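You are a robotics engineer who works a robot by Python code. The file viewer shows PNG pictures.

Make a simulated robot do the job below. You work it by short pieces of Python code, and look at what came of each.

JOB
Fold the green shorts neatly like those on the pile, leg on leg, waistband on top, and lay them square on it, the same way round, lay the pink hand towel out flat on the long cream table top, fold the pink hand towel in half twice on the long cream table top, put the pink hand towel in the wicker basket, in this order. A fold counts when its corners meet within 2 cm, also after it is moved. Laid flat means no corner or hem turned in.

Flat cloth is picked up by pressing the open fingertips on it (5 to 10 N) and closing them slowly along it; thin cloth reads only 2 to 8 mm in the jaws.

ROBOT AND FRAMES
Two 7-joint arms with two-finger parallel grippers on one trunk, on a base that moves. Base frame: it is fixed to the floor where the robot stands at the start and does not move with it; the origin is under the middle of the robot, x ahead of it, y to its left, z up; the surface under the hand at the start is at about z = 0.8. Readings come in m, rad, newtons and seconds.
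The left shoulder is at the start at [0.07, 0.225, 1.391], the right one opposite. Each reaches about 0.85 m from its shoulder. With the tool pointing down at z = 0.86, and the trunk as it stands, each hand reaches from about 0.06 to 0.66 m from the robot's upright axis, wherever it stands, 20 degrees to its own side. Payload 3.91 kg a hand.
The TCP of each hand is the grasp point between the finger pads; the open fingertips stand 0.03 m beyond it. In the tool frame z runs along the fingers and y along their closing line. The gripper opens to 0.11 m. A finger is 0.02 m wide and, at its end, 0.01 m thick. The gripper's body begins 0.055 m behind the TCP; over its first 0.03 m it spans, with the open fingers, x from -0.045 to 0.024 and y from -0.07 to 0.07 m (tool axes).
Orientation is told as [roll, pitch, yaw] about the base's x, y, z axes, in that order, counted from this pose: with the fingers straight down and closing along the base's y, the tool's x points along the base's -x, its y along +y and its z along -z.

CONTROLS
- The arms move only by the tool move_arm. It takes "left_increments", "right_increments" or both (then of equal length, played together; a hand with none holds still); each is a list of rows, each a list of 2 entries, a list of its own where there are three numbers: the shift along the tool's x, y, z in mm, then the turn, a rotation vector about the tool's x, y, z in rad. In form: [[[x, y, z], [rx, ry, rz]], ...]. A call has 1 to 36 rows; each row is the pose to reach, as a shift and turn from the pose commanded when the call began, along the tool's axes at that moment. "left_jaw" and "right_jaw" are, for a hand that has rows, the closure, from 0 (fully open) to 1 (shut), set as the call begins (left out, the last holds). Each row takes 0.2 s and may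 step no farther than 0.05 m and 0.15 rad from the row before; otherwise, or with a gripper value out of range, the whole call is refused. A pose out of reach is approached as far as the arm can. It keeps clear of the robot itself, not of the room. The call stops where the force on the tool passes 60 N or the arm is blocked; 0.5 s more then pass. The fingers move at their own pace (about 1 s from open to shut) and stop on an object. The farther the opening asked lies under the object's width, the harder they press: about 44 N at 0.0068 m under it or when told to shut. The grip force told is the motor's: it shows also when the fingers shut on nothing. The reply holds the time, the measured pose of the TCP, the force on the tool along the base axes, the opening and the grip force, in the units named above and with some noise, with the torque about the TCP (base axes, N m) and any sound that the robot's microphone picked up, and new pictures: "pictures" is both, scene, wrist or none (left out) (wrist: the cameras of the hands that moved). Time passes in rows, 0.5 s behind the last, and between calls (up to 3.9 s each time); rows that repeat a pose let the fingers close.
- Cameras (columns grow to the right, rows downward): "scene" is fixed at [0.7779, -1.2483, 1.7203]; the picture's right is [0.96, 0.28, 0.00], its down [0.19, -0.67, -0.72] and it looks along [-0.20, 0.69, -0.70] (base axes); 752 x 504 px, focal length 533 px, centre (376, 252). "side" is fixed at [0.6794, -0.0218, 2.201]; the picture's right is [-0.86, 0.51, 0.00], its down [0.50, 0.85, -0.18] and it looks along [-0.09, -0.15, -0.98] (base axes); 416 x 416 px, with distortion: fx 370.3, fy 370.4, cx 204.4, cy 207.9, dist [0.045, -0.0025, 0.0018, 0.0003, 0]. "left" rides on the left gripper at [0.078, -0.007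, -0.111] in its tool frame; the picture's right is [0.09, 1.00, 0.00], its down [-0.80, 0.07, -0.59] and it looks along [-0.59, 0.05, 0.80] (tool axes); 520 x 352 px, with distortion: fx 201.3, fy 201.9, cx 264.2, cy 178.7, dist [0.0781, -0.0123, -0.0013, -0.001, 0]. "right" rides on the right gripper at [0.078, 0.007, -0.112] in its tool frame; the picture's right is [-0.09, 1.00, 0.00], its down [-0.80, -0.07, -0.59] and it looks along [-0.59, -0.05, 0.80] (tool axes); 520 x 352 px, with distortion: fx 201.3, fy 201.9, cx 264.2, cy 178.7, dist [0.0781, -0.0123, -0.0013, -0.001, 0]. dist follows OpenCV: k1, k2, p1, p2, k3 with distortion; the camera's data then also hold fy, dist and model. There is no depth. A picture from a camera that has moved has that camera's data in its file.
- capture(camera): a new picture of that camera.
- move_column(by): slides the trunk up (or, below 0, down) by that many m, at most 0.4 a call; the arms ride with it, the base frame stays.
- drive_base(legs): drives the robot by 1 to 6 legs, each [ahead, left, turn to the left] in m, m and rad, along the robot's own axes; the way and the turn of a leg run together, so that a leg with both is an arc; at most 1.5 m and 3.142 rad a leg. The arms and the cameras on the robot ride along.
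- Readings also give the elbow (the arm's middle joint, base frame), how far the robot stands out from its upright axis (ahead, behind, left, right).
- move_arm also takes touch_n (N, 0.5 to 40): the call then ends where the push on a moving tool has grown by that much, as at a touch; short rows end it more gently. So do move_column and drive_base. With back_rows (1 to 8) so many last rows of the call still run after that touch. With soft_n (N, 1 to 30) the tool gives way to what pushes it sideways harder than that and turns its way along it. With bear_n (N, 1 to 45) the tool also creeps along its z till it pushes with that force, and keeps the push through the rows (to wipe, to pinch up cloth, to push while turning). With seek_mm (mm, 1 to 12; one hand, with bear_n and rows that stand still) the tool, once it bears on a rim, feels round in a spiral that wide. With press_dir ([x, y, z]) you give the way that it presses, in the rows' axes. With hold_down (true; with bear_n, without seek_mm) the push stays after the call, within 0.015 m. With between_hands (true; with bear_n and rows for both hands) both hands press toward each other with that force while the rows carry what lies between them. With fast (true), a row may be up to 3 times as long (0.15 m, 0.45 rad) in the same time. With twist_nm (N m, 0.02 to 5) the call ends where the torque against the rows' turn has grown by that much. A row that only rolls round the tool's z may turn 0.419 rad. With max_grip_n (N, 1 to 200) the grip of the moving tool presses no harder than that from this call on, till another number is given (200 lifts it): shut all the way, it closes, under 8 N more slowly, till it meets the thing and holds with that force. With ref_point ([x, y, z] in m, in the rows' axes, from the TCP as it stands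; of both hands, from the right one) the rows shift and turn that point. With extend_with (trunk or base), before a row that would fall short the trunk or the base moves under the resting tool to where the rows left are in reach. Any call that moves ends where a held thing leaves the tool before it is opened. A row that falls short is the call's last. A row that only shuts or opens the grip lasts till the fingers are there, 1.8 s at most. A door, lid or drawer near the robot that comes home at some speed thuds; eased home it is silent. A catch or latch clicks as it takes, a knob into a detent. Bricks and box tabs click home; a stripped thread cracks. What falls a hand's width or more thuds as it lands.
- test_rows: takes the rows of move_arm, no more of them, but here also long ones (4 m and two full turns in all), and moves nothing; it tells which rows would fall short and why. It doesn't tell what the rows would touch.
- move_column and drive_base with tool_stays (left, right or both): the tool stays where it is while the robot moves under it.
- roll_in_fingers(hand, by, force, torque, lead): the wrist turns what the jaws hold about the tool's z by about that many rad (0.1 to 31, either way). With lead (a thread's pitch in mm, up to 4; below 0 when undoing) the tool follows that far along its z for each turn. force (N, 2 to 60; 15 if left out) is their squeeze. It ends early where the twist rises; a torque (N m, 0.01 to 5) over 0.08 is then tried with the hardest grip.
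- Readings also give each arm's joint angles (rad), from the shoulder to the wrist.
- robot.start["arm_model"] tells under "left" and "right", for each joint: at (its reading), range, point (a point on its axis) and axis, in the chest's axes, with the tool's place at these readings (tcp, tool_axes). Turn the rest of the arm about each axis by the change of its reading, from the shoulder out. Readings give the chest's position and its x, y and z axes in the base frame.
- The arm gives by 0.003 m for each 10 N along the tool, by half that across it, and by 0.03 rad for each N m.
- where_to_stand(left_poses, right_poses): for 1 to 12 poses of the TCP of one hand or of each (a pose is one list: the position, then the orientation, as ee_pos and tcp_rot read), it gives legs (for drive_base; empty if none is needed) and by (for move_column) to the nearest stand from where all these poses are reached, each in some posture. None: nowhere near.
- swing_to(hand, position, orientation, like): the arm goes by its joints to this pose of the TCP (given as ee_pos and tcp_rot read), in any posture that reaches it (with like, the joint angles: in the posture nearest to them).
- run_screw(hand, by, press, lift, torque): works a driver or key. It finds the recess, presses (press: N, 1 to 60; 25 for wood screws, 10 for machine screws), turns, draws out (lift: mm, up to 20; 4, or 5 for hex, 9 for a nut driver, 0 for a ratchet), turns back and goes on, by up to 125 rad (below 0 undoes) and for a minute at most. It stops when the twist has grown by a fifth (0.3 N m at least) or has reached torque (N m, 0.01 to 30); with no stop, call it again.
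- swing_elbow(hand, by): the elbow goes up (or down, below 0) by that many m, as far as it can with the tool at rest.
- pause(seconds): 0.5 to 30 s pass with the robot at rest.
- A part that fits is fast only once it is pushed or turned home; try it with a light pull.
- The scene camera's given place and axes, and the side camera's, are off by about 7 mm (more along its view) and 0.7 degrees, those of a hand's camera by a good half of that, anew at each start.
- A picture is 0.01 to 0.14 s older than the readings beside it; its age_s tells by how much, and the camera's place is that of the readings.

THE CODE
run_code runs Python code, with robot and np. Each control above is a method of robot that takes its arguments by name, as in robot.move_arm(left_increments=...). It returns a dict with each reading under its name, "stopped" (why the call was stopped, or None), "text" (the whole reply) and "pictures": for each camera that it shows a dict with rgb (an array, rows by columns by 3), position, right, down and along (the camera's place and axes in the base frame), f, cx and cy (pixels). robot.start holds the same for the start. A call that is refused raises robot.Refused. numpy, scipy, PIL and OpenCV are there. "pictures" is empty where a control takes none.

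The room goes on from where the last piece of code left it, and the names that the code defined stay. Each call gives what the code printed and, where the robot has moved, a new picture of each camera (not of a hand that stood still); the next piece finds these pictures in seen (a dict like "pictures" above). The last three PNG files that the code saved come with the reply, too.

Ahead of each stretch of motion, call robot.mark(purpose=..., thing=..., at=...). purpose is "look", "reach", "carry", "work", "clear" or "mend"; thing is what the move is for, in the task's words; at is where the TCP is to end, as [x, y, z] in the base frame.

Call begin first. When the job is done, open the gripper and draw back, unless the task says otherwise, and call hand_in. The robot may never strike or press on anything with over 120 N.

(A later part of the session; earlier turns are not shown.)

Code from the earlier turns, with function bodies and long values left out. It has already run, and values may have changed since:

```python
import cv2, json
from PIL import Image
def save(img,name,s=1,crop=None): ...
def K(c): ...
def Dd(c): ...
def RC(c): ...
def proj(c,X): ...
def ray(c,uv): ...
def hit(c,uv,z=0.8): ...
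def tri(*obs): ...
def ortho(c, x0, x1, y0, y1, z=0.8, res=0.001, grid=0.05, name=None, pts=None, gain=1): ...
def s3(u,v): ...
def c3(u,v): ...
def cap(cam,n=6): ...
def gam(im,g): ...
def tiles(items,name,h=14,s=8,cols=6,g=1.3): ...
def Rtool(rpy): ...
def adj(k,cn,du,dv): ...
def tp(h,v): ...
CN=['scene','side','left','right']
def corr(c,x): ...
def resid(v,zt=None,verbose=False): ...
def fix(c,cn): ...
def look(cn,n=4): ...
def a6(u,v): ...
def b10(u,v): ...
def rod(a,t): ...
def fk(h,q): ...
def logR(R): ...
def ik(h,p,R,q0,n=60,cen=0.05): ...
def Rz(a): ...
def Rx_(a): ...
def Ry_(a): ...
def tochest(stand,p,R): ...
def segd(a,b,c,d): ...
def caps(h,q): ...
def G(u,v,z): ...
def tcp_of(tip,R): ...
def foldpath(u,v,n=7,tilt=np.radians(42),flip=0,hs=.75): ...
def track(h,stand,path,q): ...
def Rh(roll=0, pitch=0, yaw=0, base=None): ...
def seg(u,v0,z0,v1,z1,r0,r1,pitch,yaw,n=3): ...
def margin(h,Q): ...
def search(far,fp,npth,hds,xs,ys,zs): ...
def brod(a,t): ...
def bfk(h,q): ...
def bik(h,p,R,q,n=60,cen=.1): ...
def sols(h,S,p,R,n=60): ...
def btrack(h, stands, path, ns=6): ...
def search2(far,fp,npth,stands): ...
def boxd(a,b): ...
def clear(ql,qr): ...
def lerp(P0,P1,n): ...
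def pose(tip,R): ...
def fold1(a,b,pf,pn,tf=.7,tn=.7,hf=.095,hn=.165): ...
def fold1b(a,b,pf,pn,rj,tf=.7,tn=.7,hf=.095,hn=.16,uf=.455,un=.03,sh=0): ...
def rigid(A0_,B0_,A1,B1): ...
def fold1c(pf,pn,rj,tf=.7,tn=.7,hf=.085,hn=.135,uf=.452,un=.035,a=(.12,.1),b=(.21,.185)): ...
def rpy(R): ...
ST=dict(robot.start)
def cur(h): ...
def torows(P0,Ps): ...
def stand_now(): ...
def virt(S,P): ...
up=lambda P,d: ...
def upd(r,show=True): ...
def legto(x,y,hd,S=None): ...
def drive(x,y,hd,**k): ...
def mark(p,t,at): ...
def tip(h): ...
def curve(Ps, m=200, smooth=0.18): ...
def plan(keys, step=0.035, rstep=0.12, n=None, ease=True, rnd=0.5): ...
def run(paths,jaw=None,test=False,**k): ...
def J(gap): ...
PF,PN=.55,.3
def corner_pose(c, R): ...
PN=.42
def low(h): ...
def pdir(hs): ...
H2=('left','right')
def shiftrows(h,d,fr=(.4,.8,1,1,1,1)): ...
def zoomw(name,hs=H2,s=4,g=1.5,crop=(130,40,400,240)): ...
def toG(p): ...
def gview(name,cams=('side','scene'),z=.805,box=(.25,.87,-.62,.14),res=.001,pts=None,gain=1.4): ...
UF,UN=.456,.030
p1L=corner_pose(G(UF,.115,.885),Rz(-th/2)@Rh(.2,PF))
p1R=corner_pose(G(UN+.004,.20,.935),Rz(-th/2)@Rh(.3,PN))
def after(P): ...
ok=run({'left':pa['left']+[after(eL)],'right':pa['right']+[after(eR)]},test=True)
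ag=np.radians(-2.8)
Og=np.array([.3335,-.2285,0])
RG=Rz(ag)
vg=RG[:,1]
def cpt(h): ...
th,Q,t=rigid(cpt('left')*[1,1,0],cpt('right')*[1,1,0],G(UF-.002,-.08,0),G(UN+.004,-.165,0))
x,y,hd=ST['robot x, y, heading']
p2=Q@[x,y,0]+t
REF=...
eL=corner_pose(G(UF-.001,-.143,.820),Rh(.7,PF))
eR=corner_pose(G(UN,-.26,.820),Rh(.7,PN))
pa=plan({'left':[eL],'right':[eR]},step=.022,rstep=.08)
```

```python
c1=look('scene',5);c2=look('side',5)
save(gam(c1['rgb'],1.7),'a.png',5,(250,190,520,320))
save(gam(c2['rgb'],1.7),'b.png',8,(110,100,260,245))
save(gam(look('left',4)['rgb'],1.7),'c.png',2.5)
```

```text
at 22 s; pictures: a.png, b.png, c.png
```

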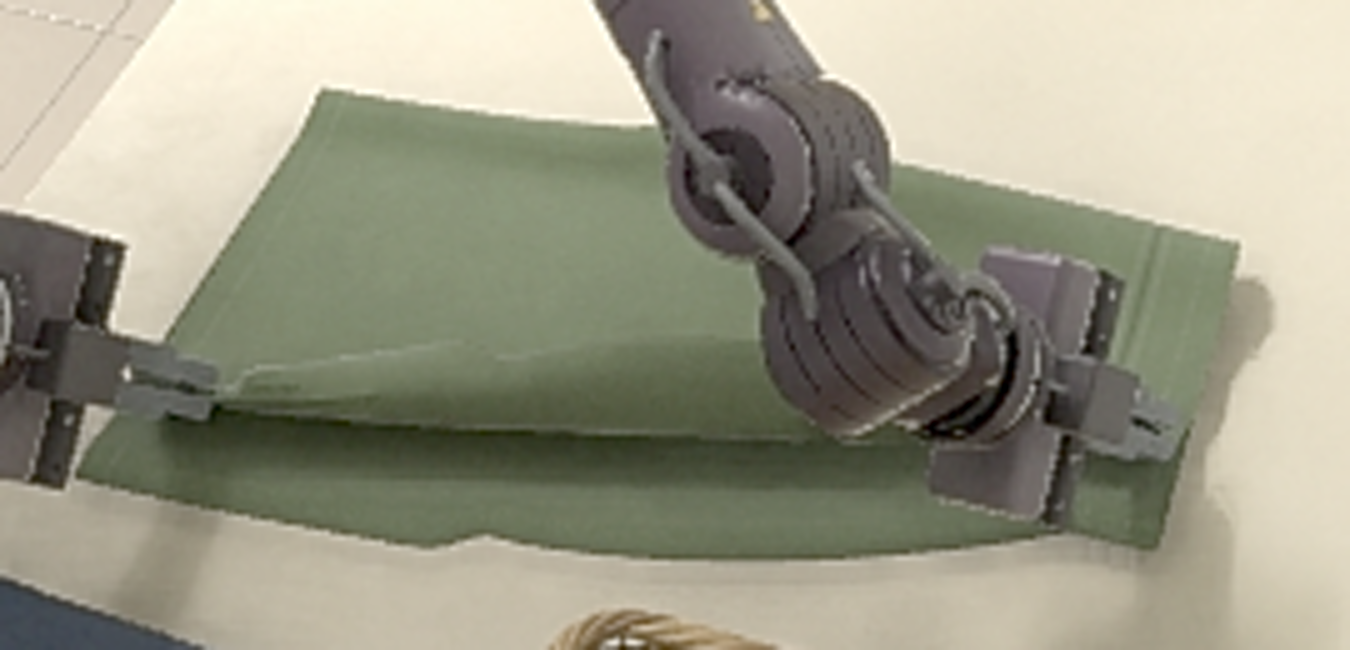

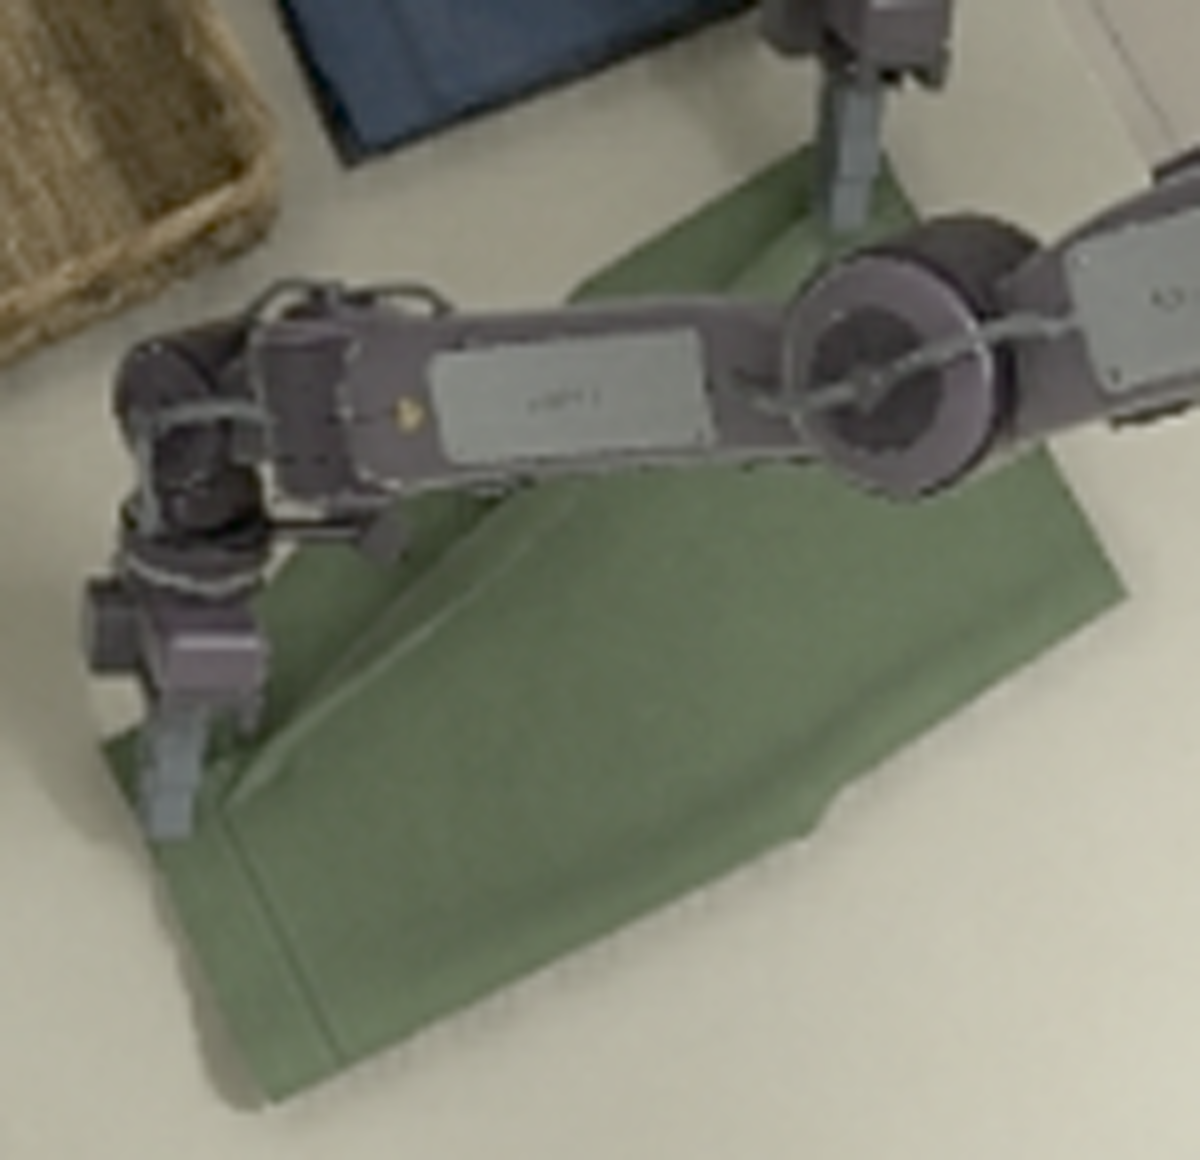

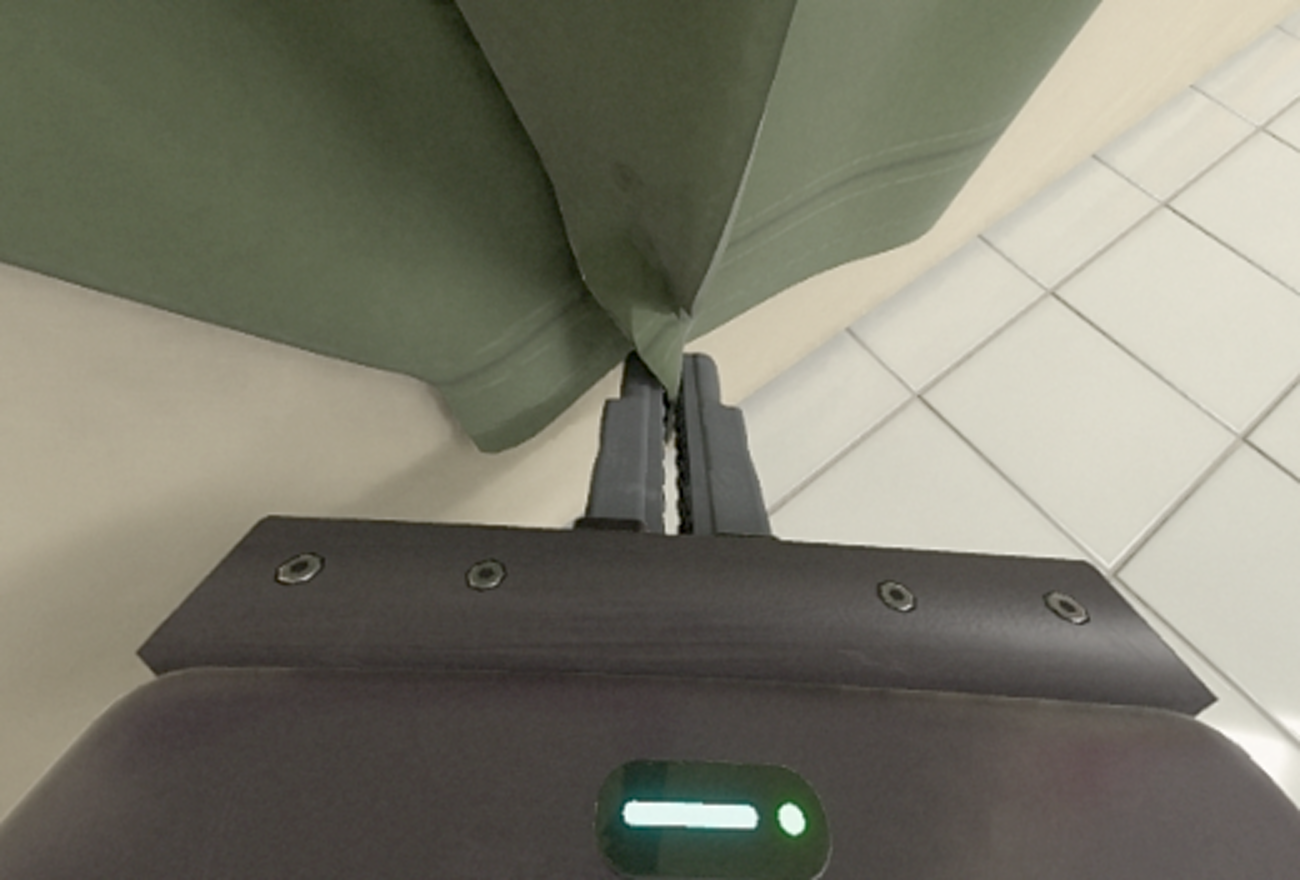

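```python
ks={}
for h in H2:
    p,R=cur(h);a=p+R[:,1]*.011;b=a-R[:,2]*.012-vg*.004
    ks[h]=[(p+R[:,1]*.007,R),(a,R),(b,R),(b-R[:,2]*.015-vg*.006,R),(b-R[:,2]*.035-vg*.010+[0,0,.005],R),(b-R[:,2]*.05-vg*.010+[0,0,.02],R)]
if run(ks,test=True):
    mark('clear','green shorts',ks['left'][-1][0]);run(ks,jaw={h:J(.032) for h in H2})
    gview('a.png',pts=REF,z=.808);zoomw('b.png',s=2.2,crop=(90,0,440,240))
```

```text
TEST 6 every row is in reach
t 24.0 stopped: None base [0.029, -0.3508, -0.572] chest z 1.3356
  left [0.7385, -0.4507, 0.9115] [0.78, -0.408, -0.429] F [-1.6, 0.6, -0.6] gap 0.0319 0.2 q [0.815, 0.304, -0.99, 0.866, -0.051, -1.553, 0.93]
  right [0.3185, -0.55, 0.9143] [0.747, -0.318, -0.326] F [3.2, -0.6, 0.3] gap 0.0321 0.0 q [0.955, 0.883, -1.726, 1.979, -0.419, -0.105, 1.929]
  >> ["left joints allow a turn about the tool's z of: [5.061, -3.316]", "right joints allow a turn about the tool's z of: [1.222, -5.236]"]
at 24 s; pictures: scene, right, left, side, a.png, b.png
```

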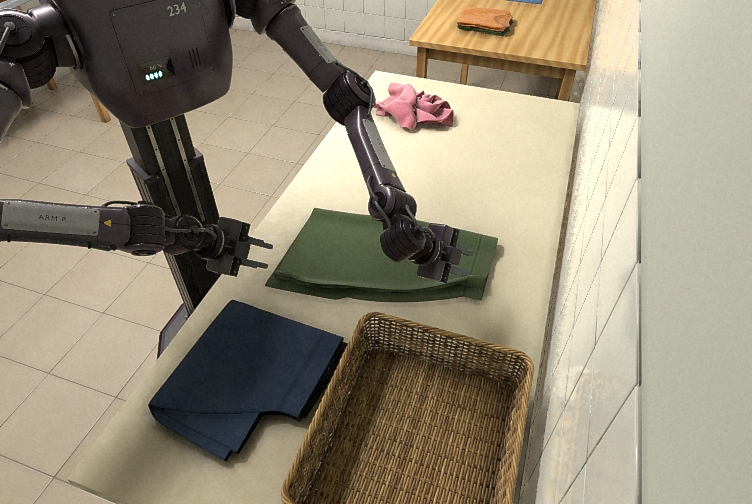

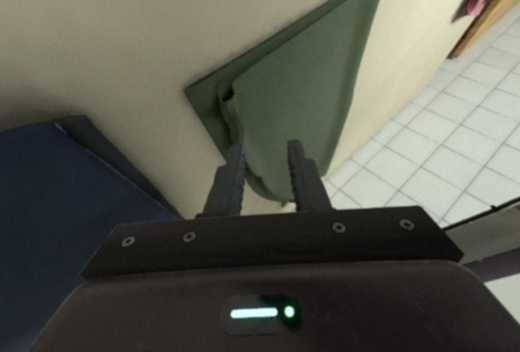

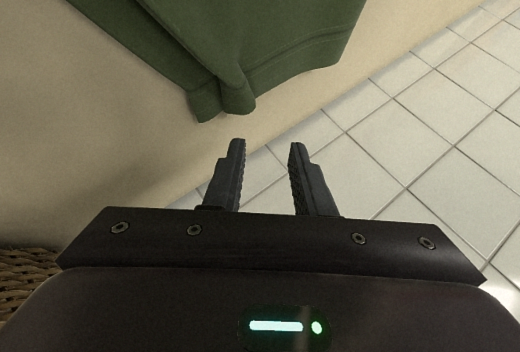

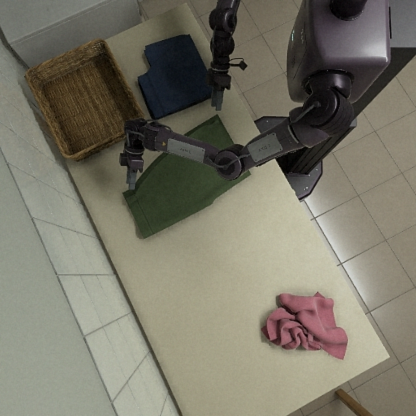

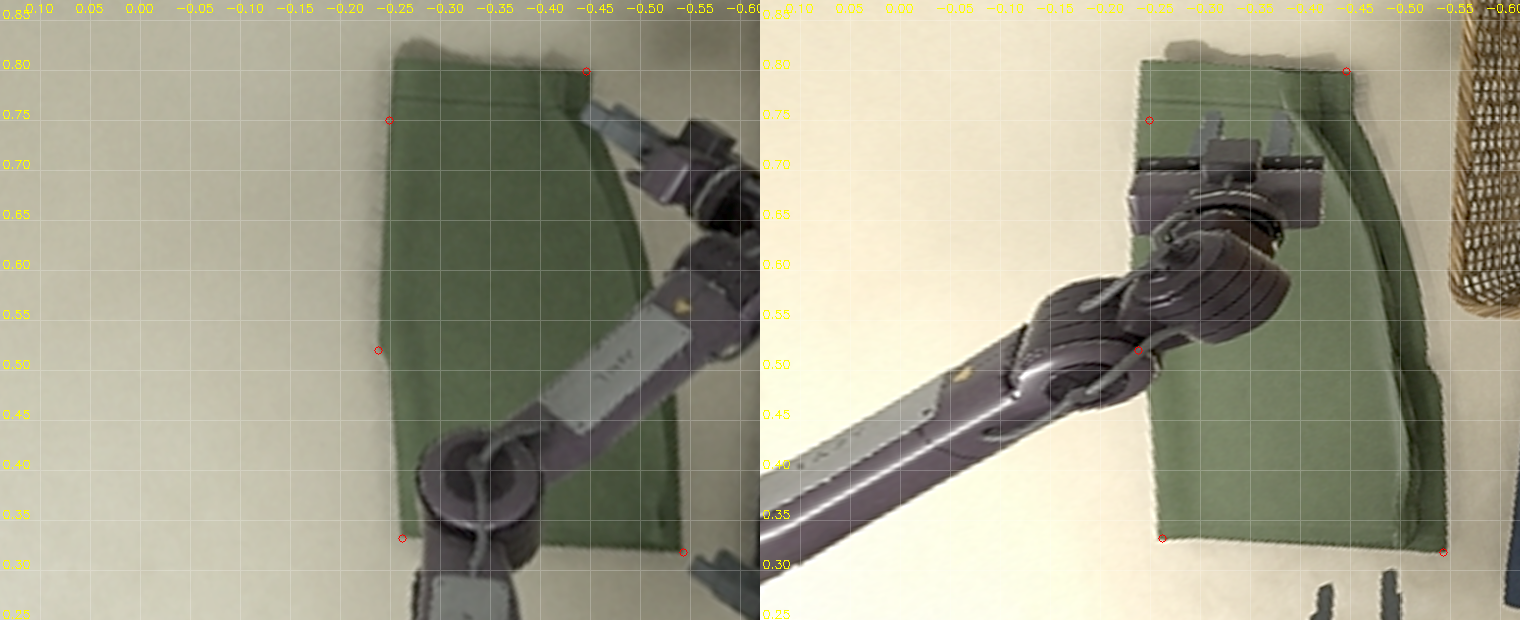

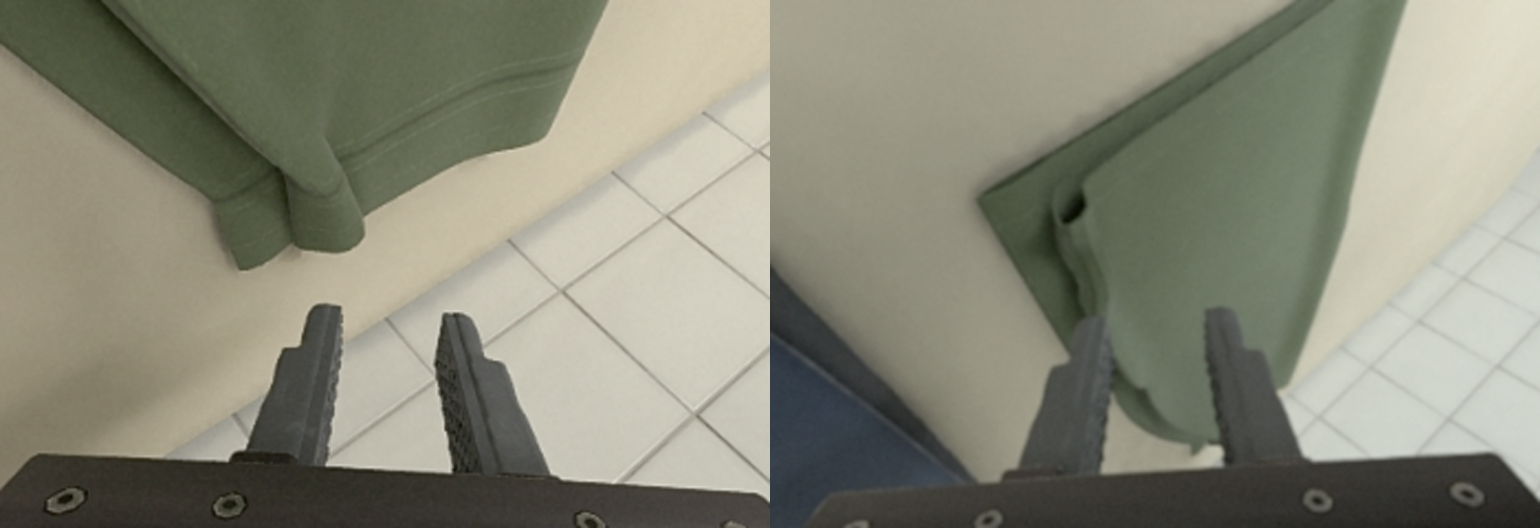

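```python
C={cn:look(cn,6) for cn in CN}
save(gam(C['scene']['rgb'],1.7),'a.png',6,(260,200,505,310))
im1=cv2.resize(gam(C['left']['rgb'],1.8)[0:140,130:380],None,fx=5,fy=5,interpolation=cv2.INTER_CUBIC);Image.fromarray(im1).save('b.png')
save(gam(C['right']['rgb'],1.8),'c.png',5,(170,0,400,220))
```

```text
at 24 s; pictures: a.png, b.png, c.png
```

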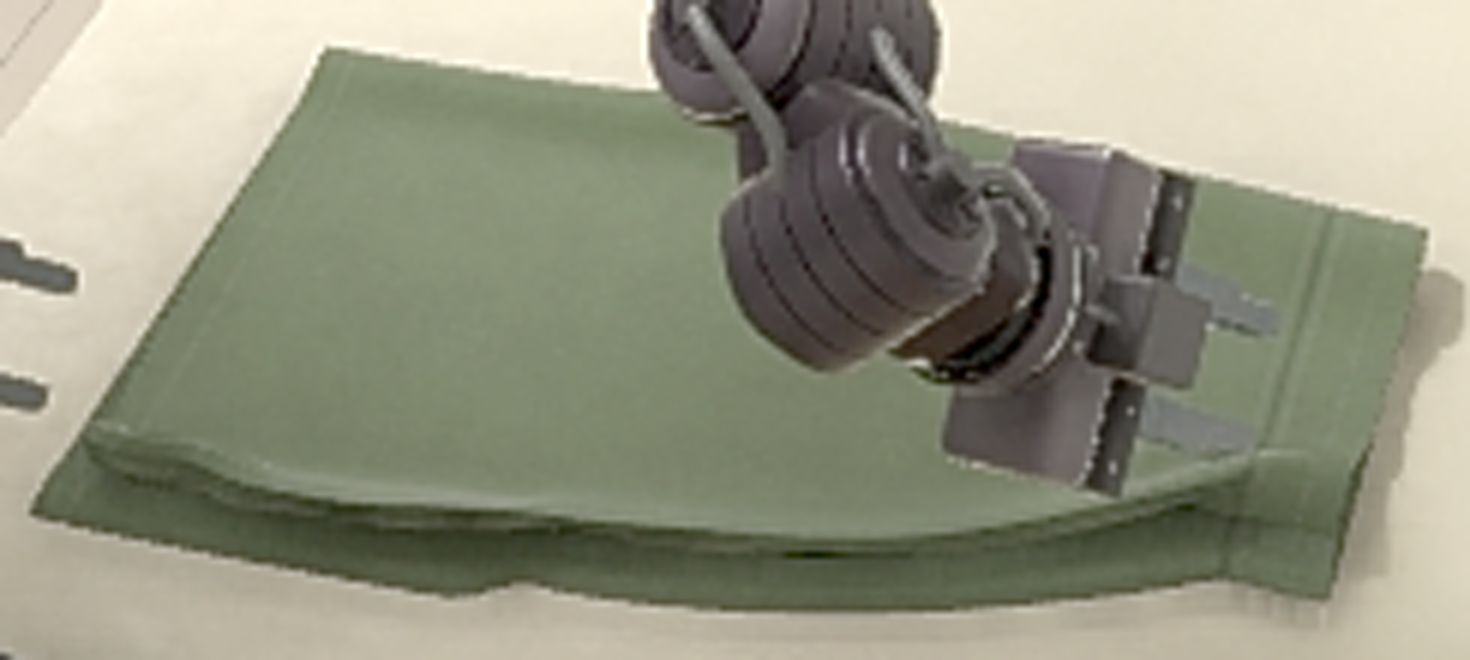

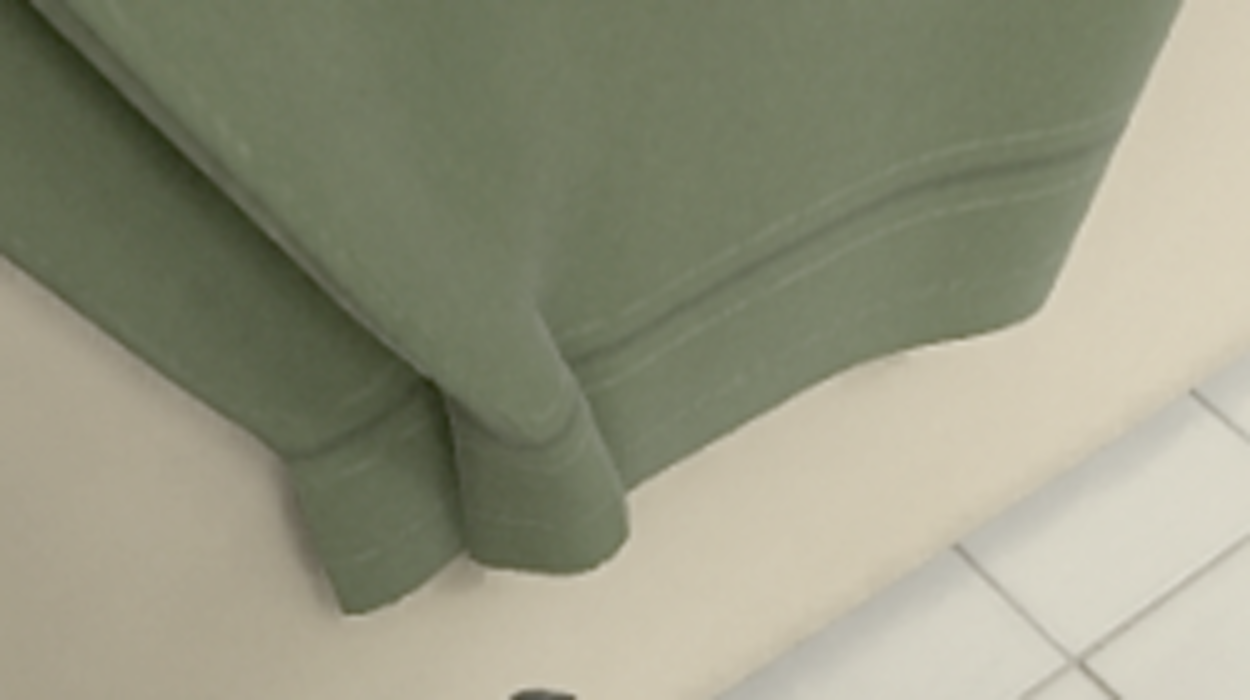

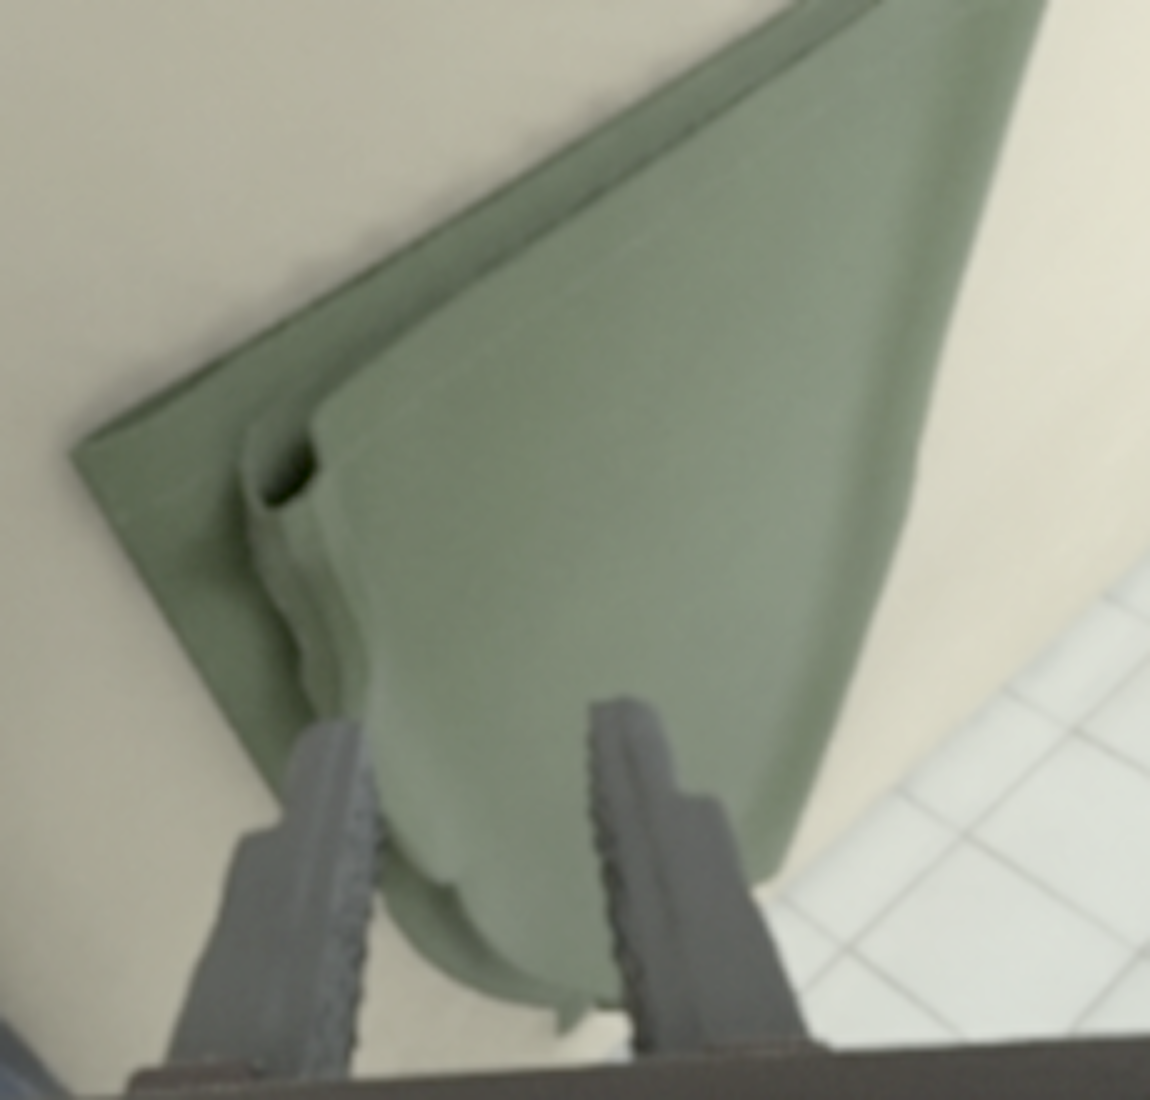

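```python
L=[]
for z in (.806,.812,.818):
    L.append(np.hstack([ortho(C[cn],.70,.84,-.48,-.23,z=z,res=.0006,gain=1.8,grid=.02) for cn in('side','left','scene')]))
Image.fromarray(np.vstack(L)).save('a.png')
L=[]
for z in (.806,.812,.818):
    L.append(np.hstack([ortho(C[cn],.29,.43,-.57,-.32,z=z,res=.0006,gain=1.8,grid=.02) for cn in('side','right','scene')]))
Image.fromarray(np.vstack(L)).save('b.png')
def zz(o,s,u,v): return (o[0]+(u+.5)/s-.5,o[1]+(v+.5)/s-.5)
for n,a,b in [('low corner',(30,512),(70,453)),('top1',(88,428),(320,470)),('top2',(85,440),(270,505))]:
    X,e=tri((C['scene'],zz((260,200),6,*a)),(C['right'],zz((170,0),5,*b)));print(n,toG(X),e)
for n,a,b in [('low corner',(1328,598),(345,612)),('loop top',(1368,455),(590,570)),('loop out',(1345,520),(468,555)),('fold',(1428,230),(1040,315))]:
    X,e=tri((C['scene'],zz((260,200),6,*a)),(C['left'],zz((130,0),5,*b)));print(n,toG(X),e)
```

```text
low corner [-0.0013 -0.3152  0.8043] [array([-0.4,  0.4]), array([1.6, 0.1])]
top1 [ 0.0105 -0.2817  0.8235] [array([ 0.1, -0.3]), array([-0.8, -0. ])]
top2 [ 0.0125 -0.2909  0.8236] [array([-0.4,  0.7]), array([ 2., -0.])]
low corner [ 0.4742 -0.2021  0.8084] [array([-0.4,  0.6]), array([1.8, 0.5])]
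loop top [ 0.4758 -0.1514  0.8293] [array([-0.9,  2.2]), array([5. , 1.1])]
loop out [ 0.4726 -0.1721  0.8143] [array([-1.1,  2. ]), array([5. , 1.4])]
fold [ 0.4779 -0.0141  0.8272] [array([0.1, 0.9]), array([ 2. , -0.3])]
at 24 s; pictures: a.png, b.png
```

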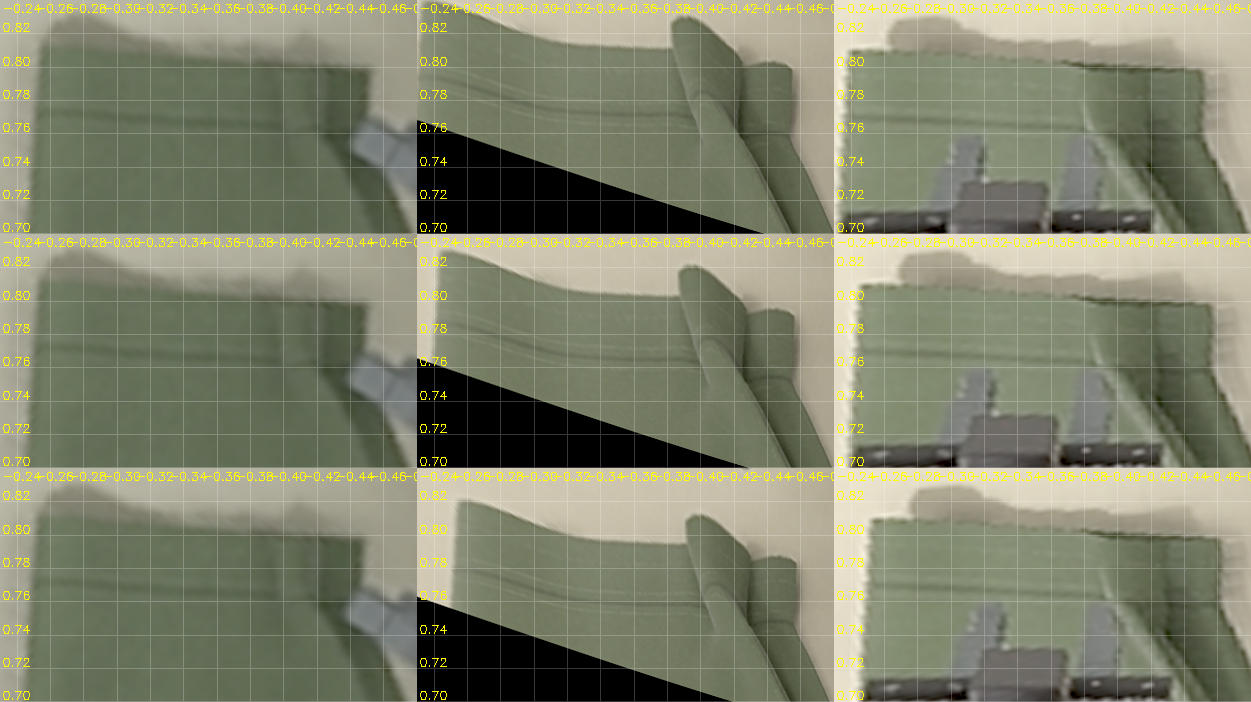

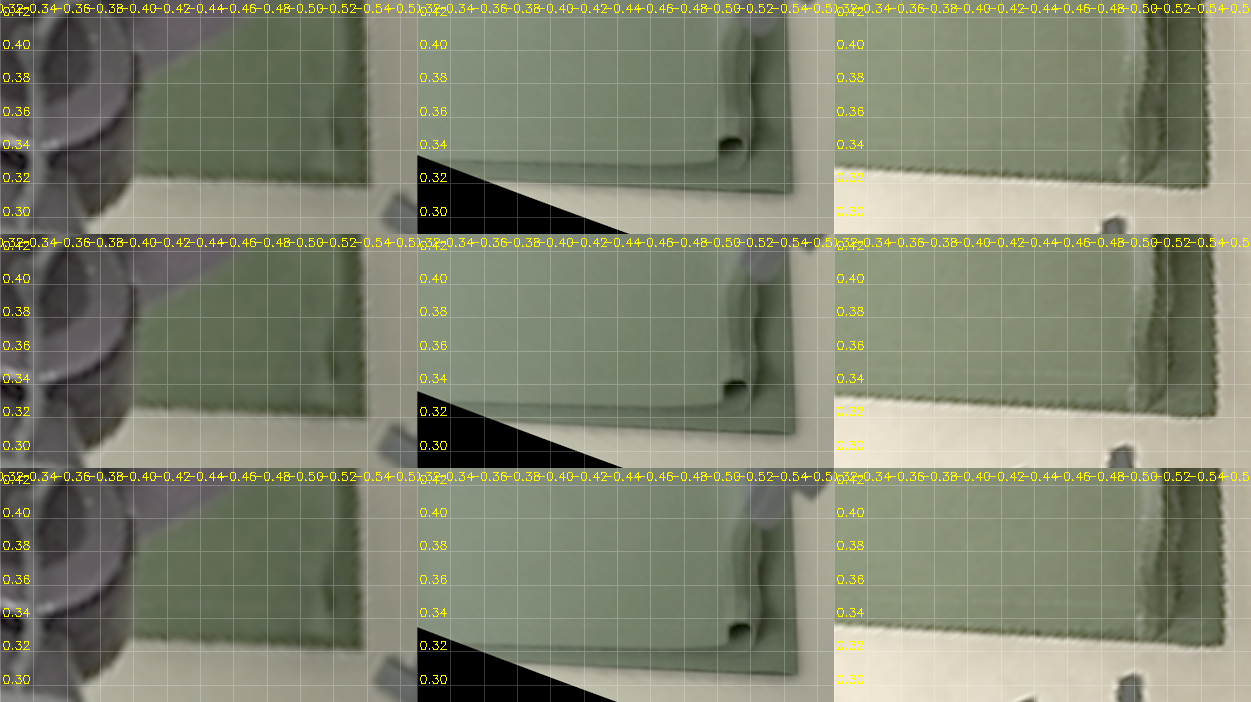

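```python
def refpose(X,R,ref): return (np.array(X)-R@np.array(ref),R)
rf=[.01,-(.016+.01),.03]
RL=Rh(.6,.55);RR=Rh(.7,.35)
kL=[refpose(G(.458,-.118,.84),RL,rf),refpose(G(.458,-.125,.8085),RL,rf)]
kR=[refpose(G(.018,-.245,.84),RR,rf),refpose(G(.018,-.252,.8085),RR,rf)]
sL=[refpose(G(.458,v,z),RL,rf) for v,z in zip(np.r_[np.linspace(-.135,-.2,7),-.205,-.205],[.8085]*7+[.82,.845])]
sR=[refpose(G(.018,v,z),RR,rf) for v,z in zip(np.r_[np.linspace(-.262,-.322,7),-.327,-.327],[.8085]*7+[.82,.845])]
pa=plan({'left':kL,'right':kR},step=.03)
full={'left':pa['left']+sL,'right':pa['right']+sR}
if run(full,test=True):
    mark('mend','green shorts',sL[-1][0]);run(full)
    gview('a.png',pts=REF,z=.808);zoomw('b.png',s=2.2,crop=(90,0,440,240))
```

```text
TEST 16 every row is in reach
t 28.5 stopped: None base [0.029, -0.3508, -0.572] chest z 1.3367
  left [0.7743, -0.4505, 0.8856] [0.679, -0.45, -0.382] F [-2.1, 0.6, -0.5] gap 0.0319 0.0 q [0.866, 0.215, -0.935, 0.599, -0.002, -1.321, 0.895]
  right [0.3342, -0.5562, 0.886] [0.73, -0.265, -0.281] F [2.1, -0.6, -1.0] gap 0.0321 0.1 q [0.977, 0.784, -1.747, 1.826, -0.468, -0.019, 1.936]
  >> ["left joints allow a turn about the tool's z of: [4.538, -2.793]", "right joints allow a turn about the tool's z of: [1.222, -5.236]"]
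at 28 s; pictures: scene, right, left, side, a.png, b.png
```

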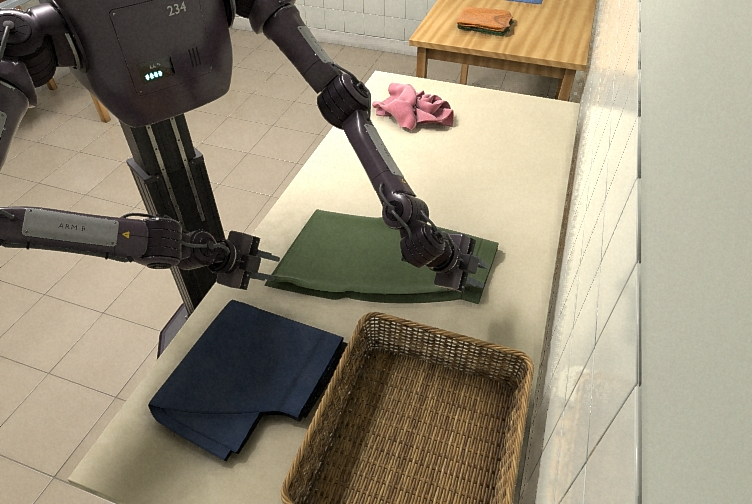

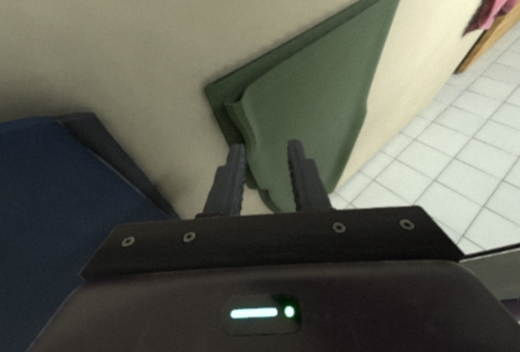

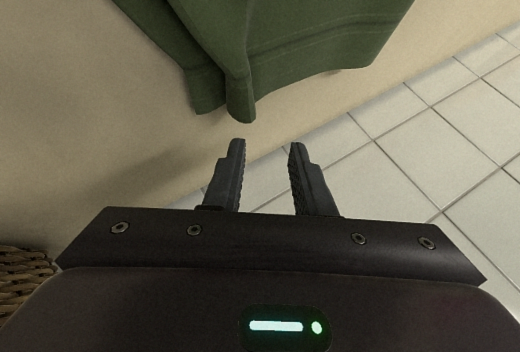

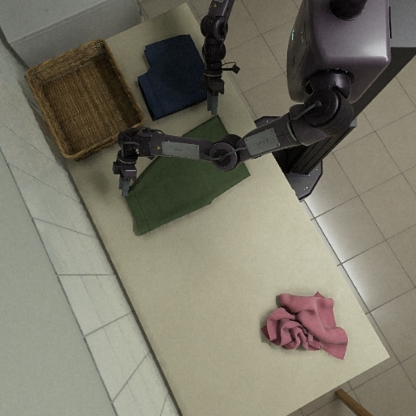

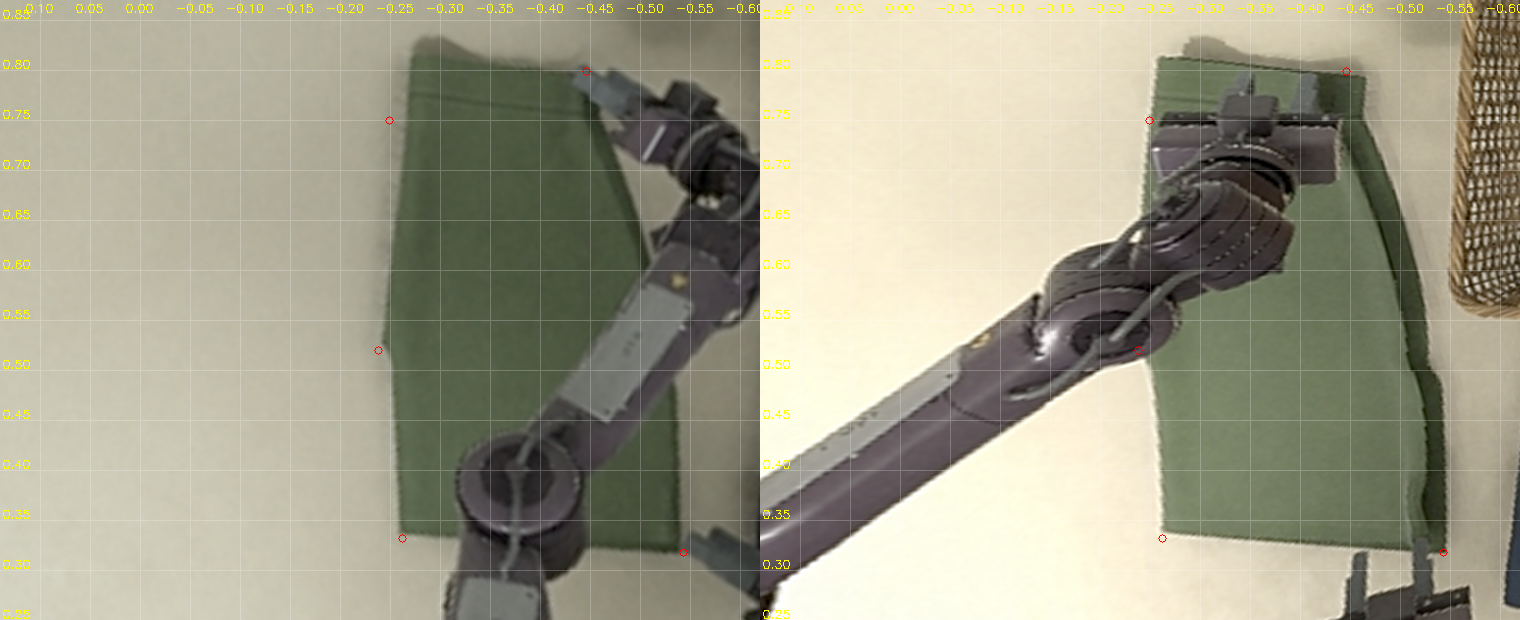

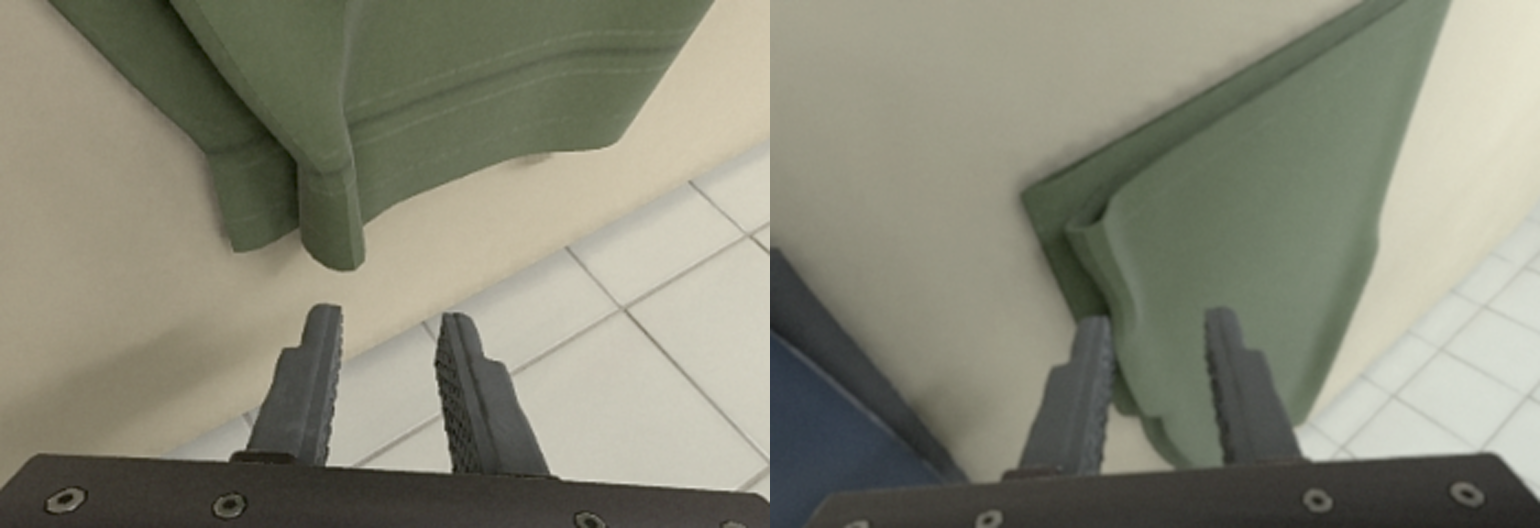

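```python
ap=np.radians(-7.0);RP=Rz(ap);Op=np.array([.2784,-.6178,0])
def PL(u,v,z): return Op+RP@np.array([u,v,0])+[0,0,z]
YW={'left':-np.pi/2,'right':np.pi/2};VV={'left':-.045,'right':-.24}
S3=(0.0,-.365,-.07,1.336)
def seq(h,S4,zl=1.13,pl=.5):
    g=pose(G(.204,VV[h],.805),Rh(0,0,YW[h]))
    a=[virt(S3,up(g,.07)),virt(S3,g),virt(S3,pose(G(.204,VV[h],zl),Rh(0,pl,YW[h])))]
    b=[virt(S4,pose(PL(u,VV[h],z),Rh(0,p,YW[h],RP))) for u,z,p in [(.22,1.1,pl),(.17,1.0,.6),(.1,.92,.8),(.035,.85,1.0),(-.04,.89,1.0)]]
    return a+b
for xb in(-.15,-.2,-.25):
  for pl in (.3,.5,.7):
    S4=(xb,-.705,-.122,1.336);print(xb,pl,end=' ');run({h:seq(h,S4,pl=pl) for h in H2},test=True)
```

```text
-0.15 0.3 TEST 8 every row is in reach
-0.15 0.5 TEST 8 every row is in reach
-0.15 0.7 TEST 8 every row is in reach
-0.2 0.3 TEST 8 left hand would fall short: row 8 (row 8: joint 3, 5 at its end (1 is at the shoulder); short by 0.017 m and 0.0 rad; another posture of the arm reaches the last pose; with extend_with the robot looks for a place from which the rows are in reach)
-0.2 0.5 TEST 8 every row is in reach
-0.2 0.7 TEST 8 every row is in reach
-0.25 0.3 TEST 8 every row is in reach
-0.25 0.5 TEST 8 every row is in reach
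-0.25 0.7 TEST 8 every row is in reach
at 28 s; pictures: scene, side
```

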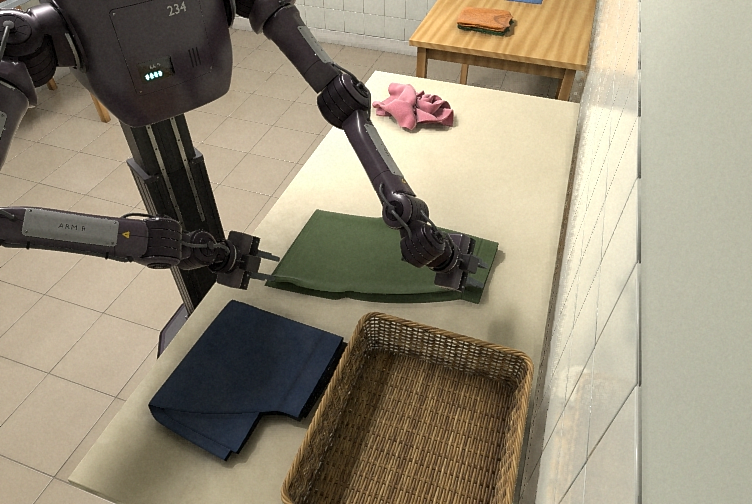

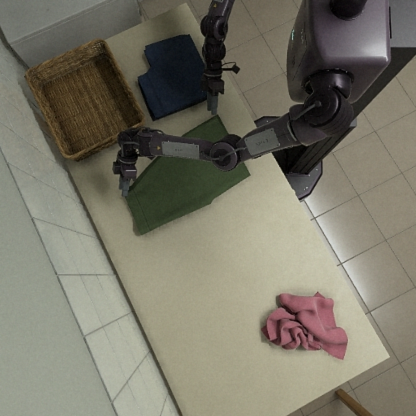

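```python
mark('reach','green shorts',G(.204,-.045,.835))
drive(0.0,-.365,-.07)
gview('a.png',pts=[G(.204,-.045,0),G(.204,-.24,0)],z=.808,box=(.28,.85,-.6,-.18),res=.0006)
```

```text
t 30.4 stopped: None base [0.0025, -0.3713, -0.066] chest z 1.3367
  left [0.6987, -0.0962, 0.8854] [0.679, -0.449, 0.122] F [-2.0, 0.2, 1.2] gap 0.0319 0.0 q [0.866, 0.215, -0.935, 0.599, -0.003, -1.321, 0.895]
  right [0.3652, -0.4009, 0.8862] [0.73, -0.265, 0.223] F [2.3, 0.6, -0.3] gap 0.0321 0.0 q [0.977, 0.784, -1.747, 1.824, -0.469, -0.019, 1.936]
at 30 s; pictures: scene, right, left, side, a.png
```

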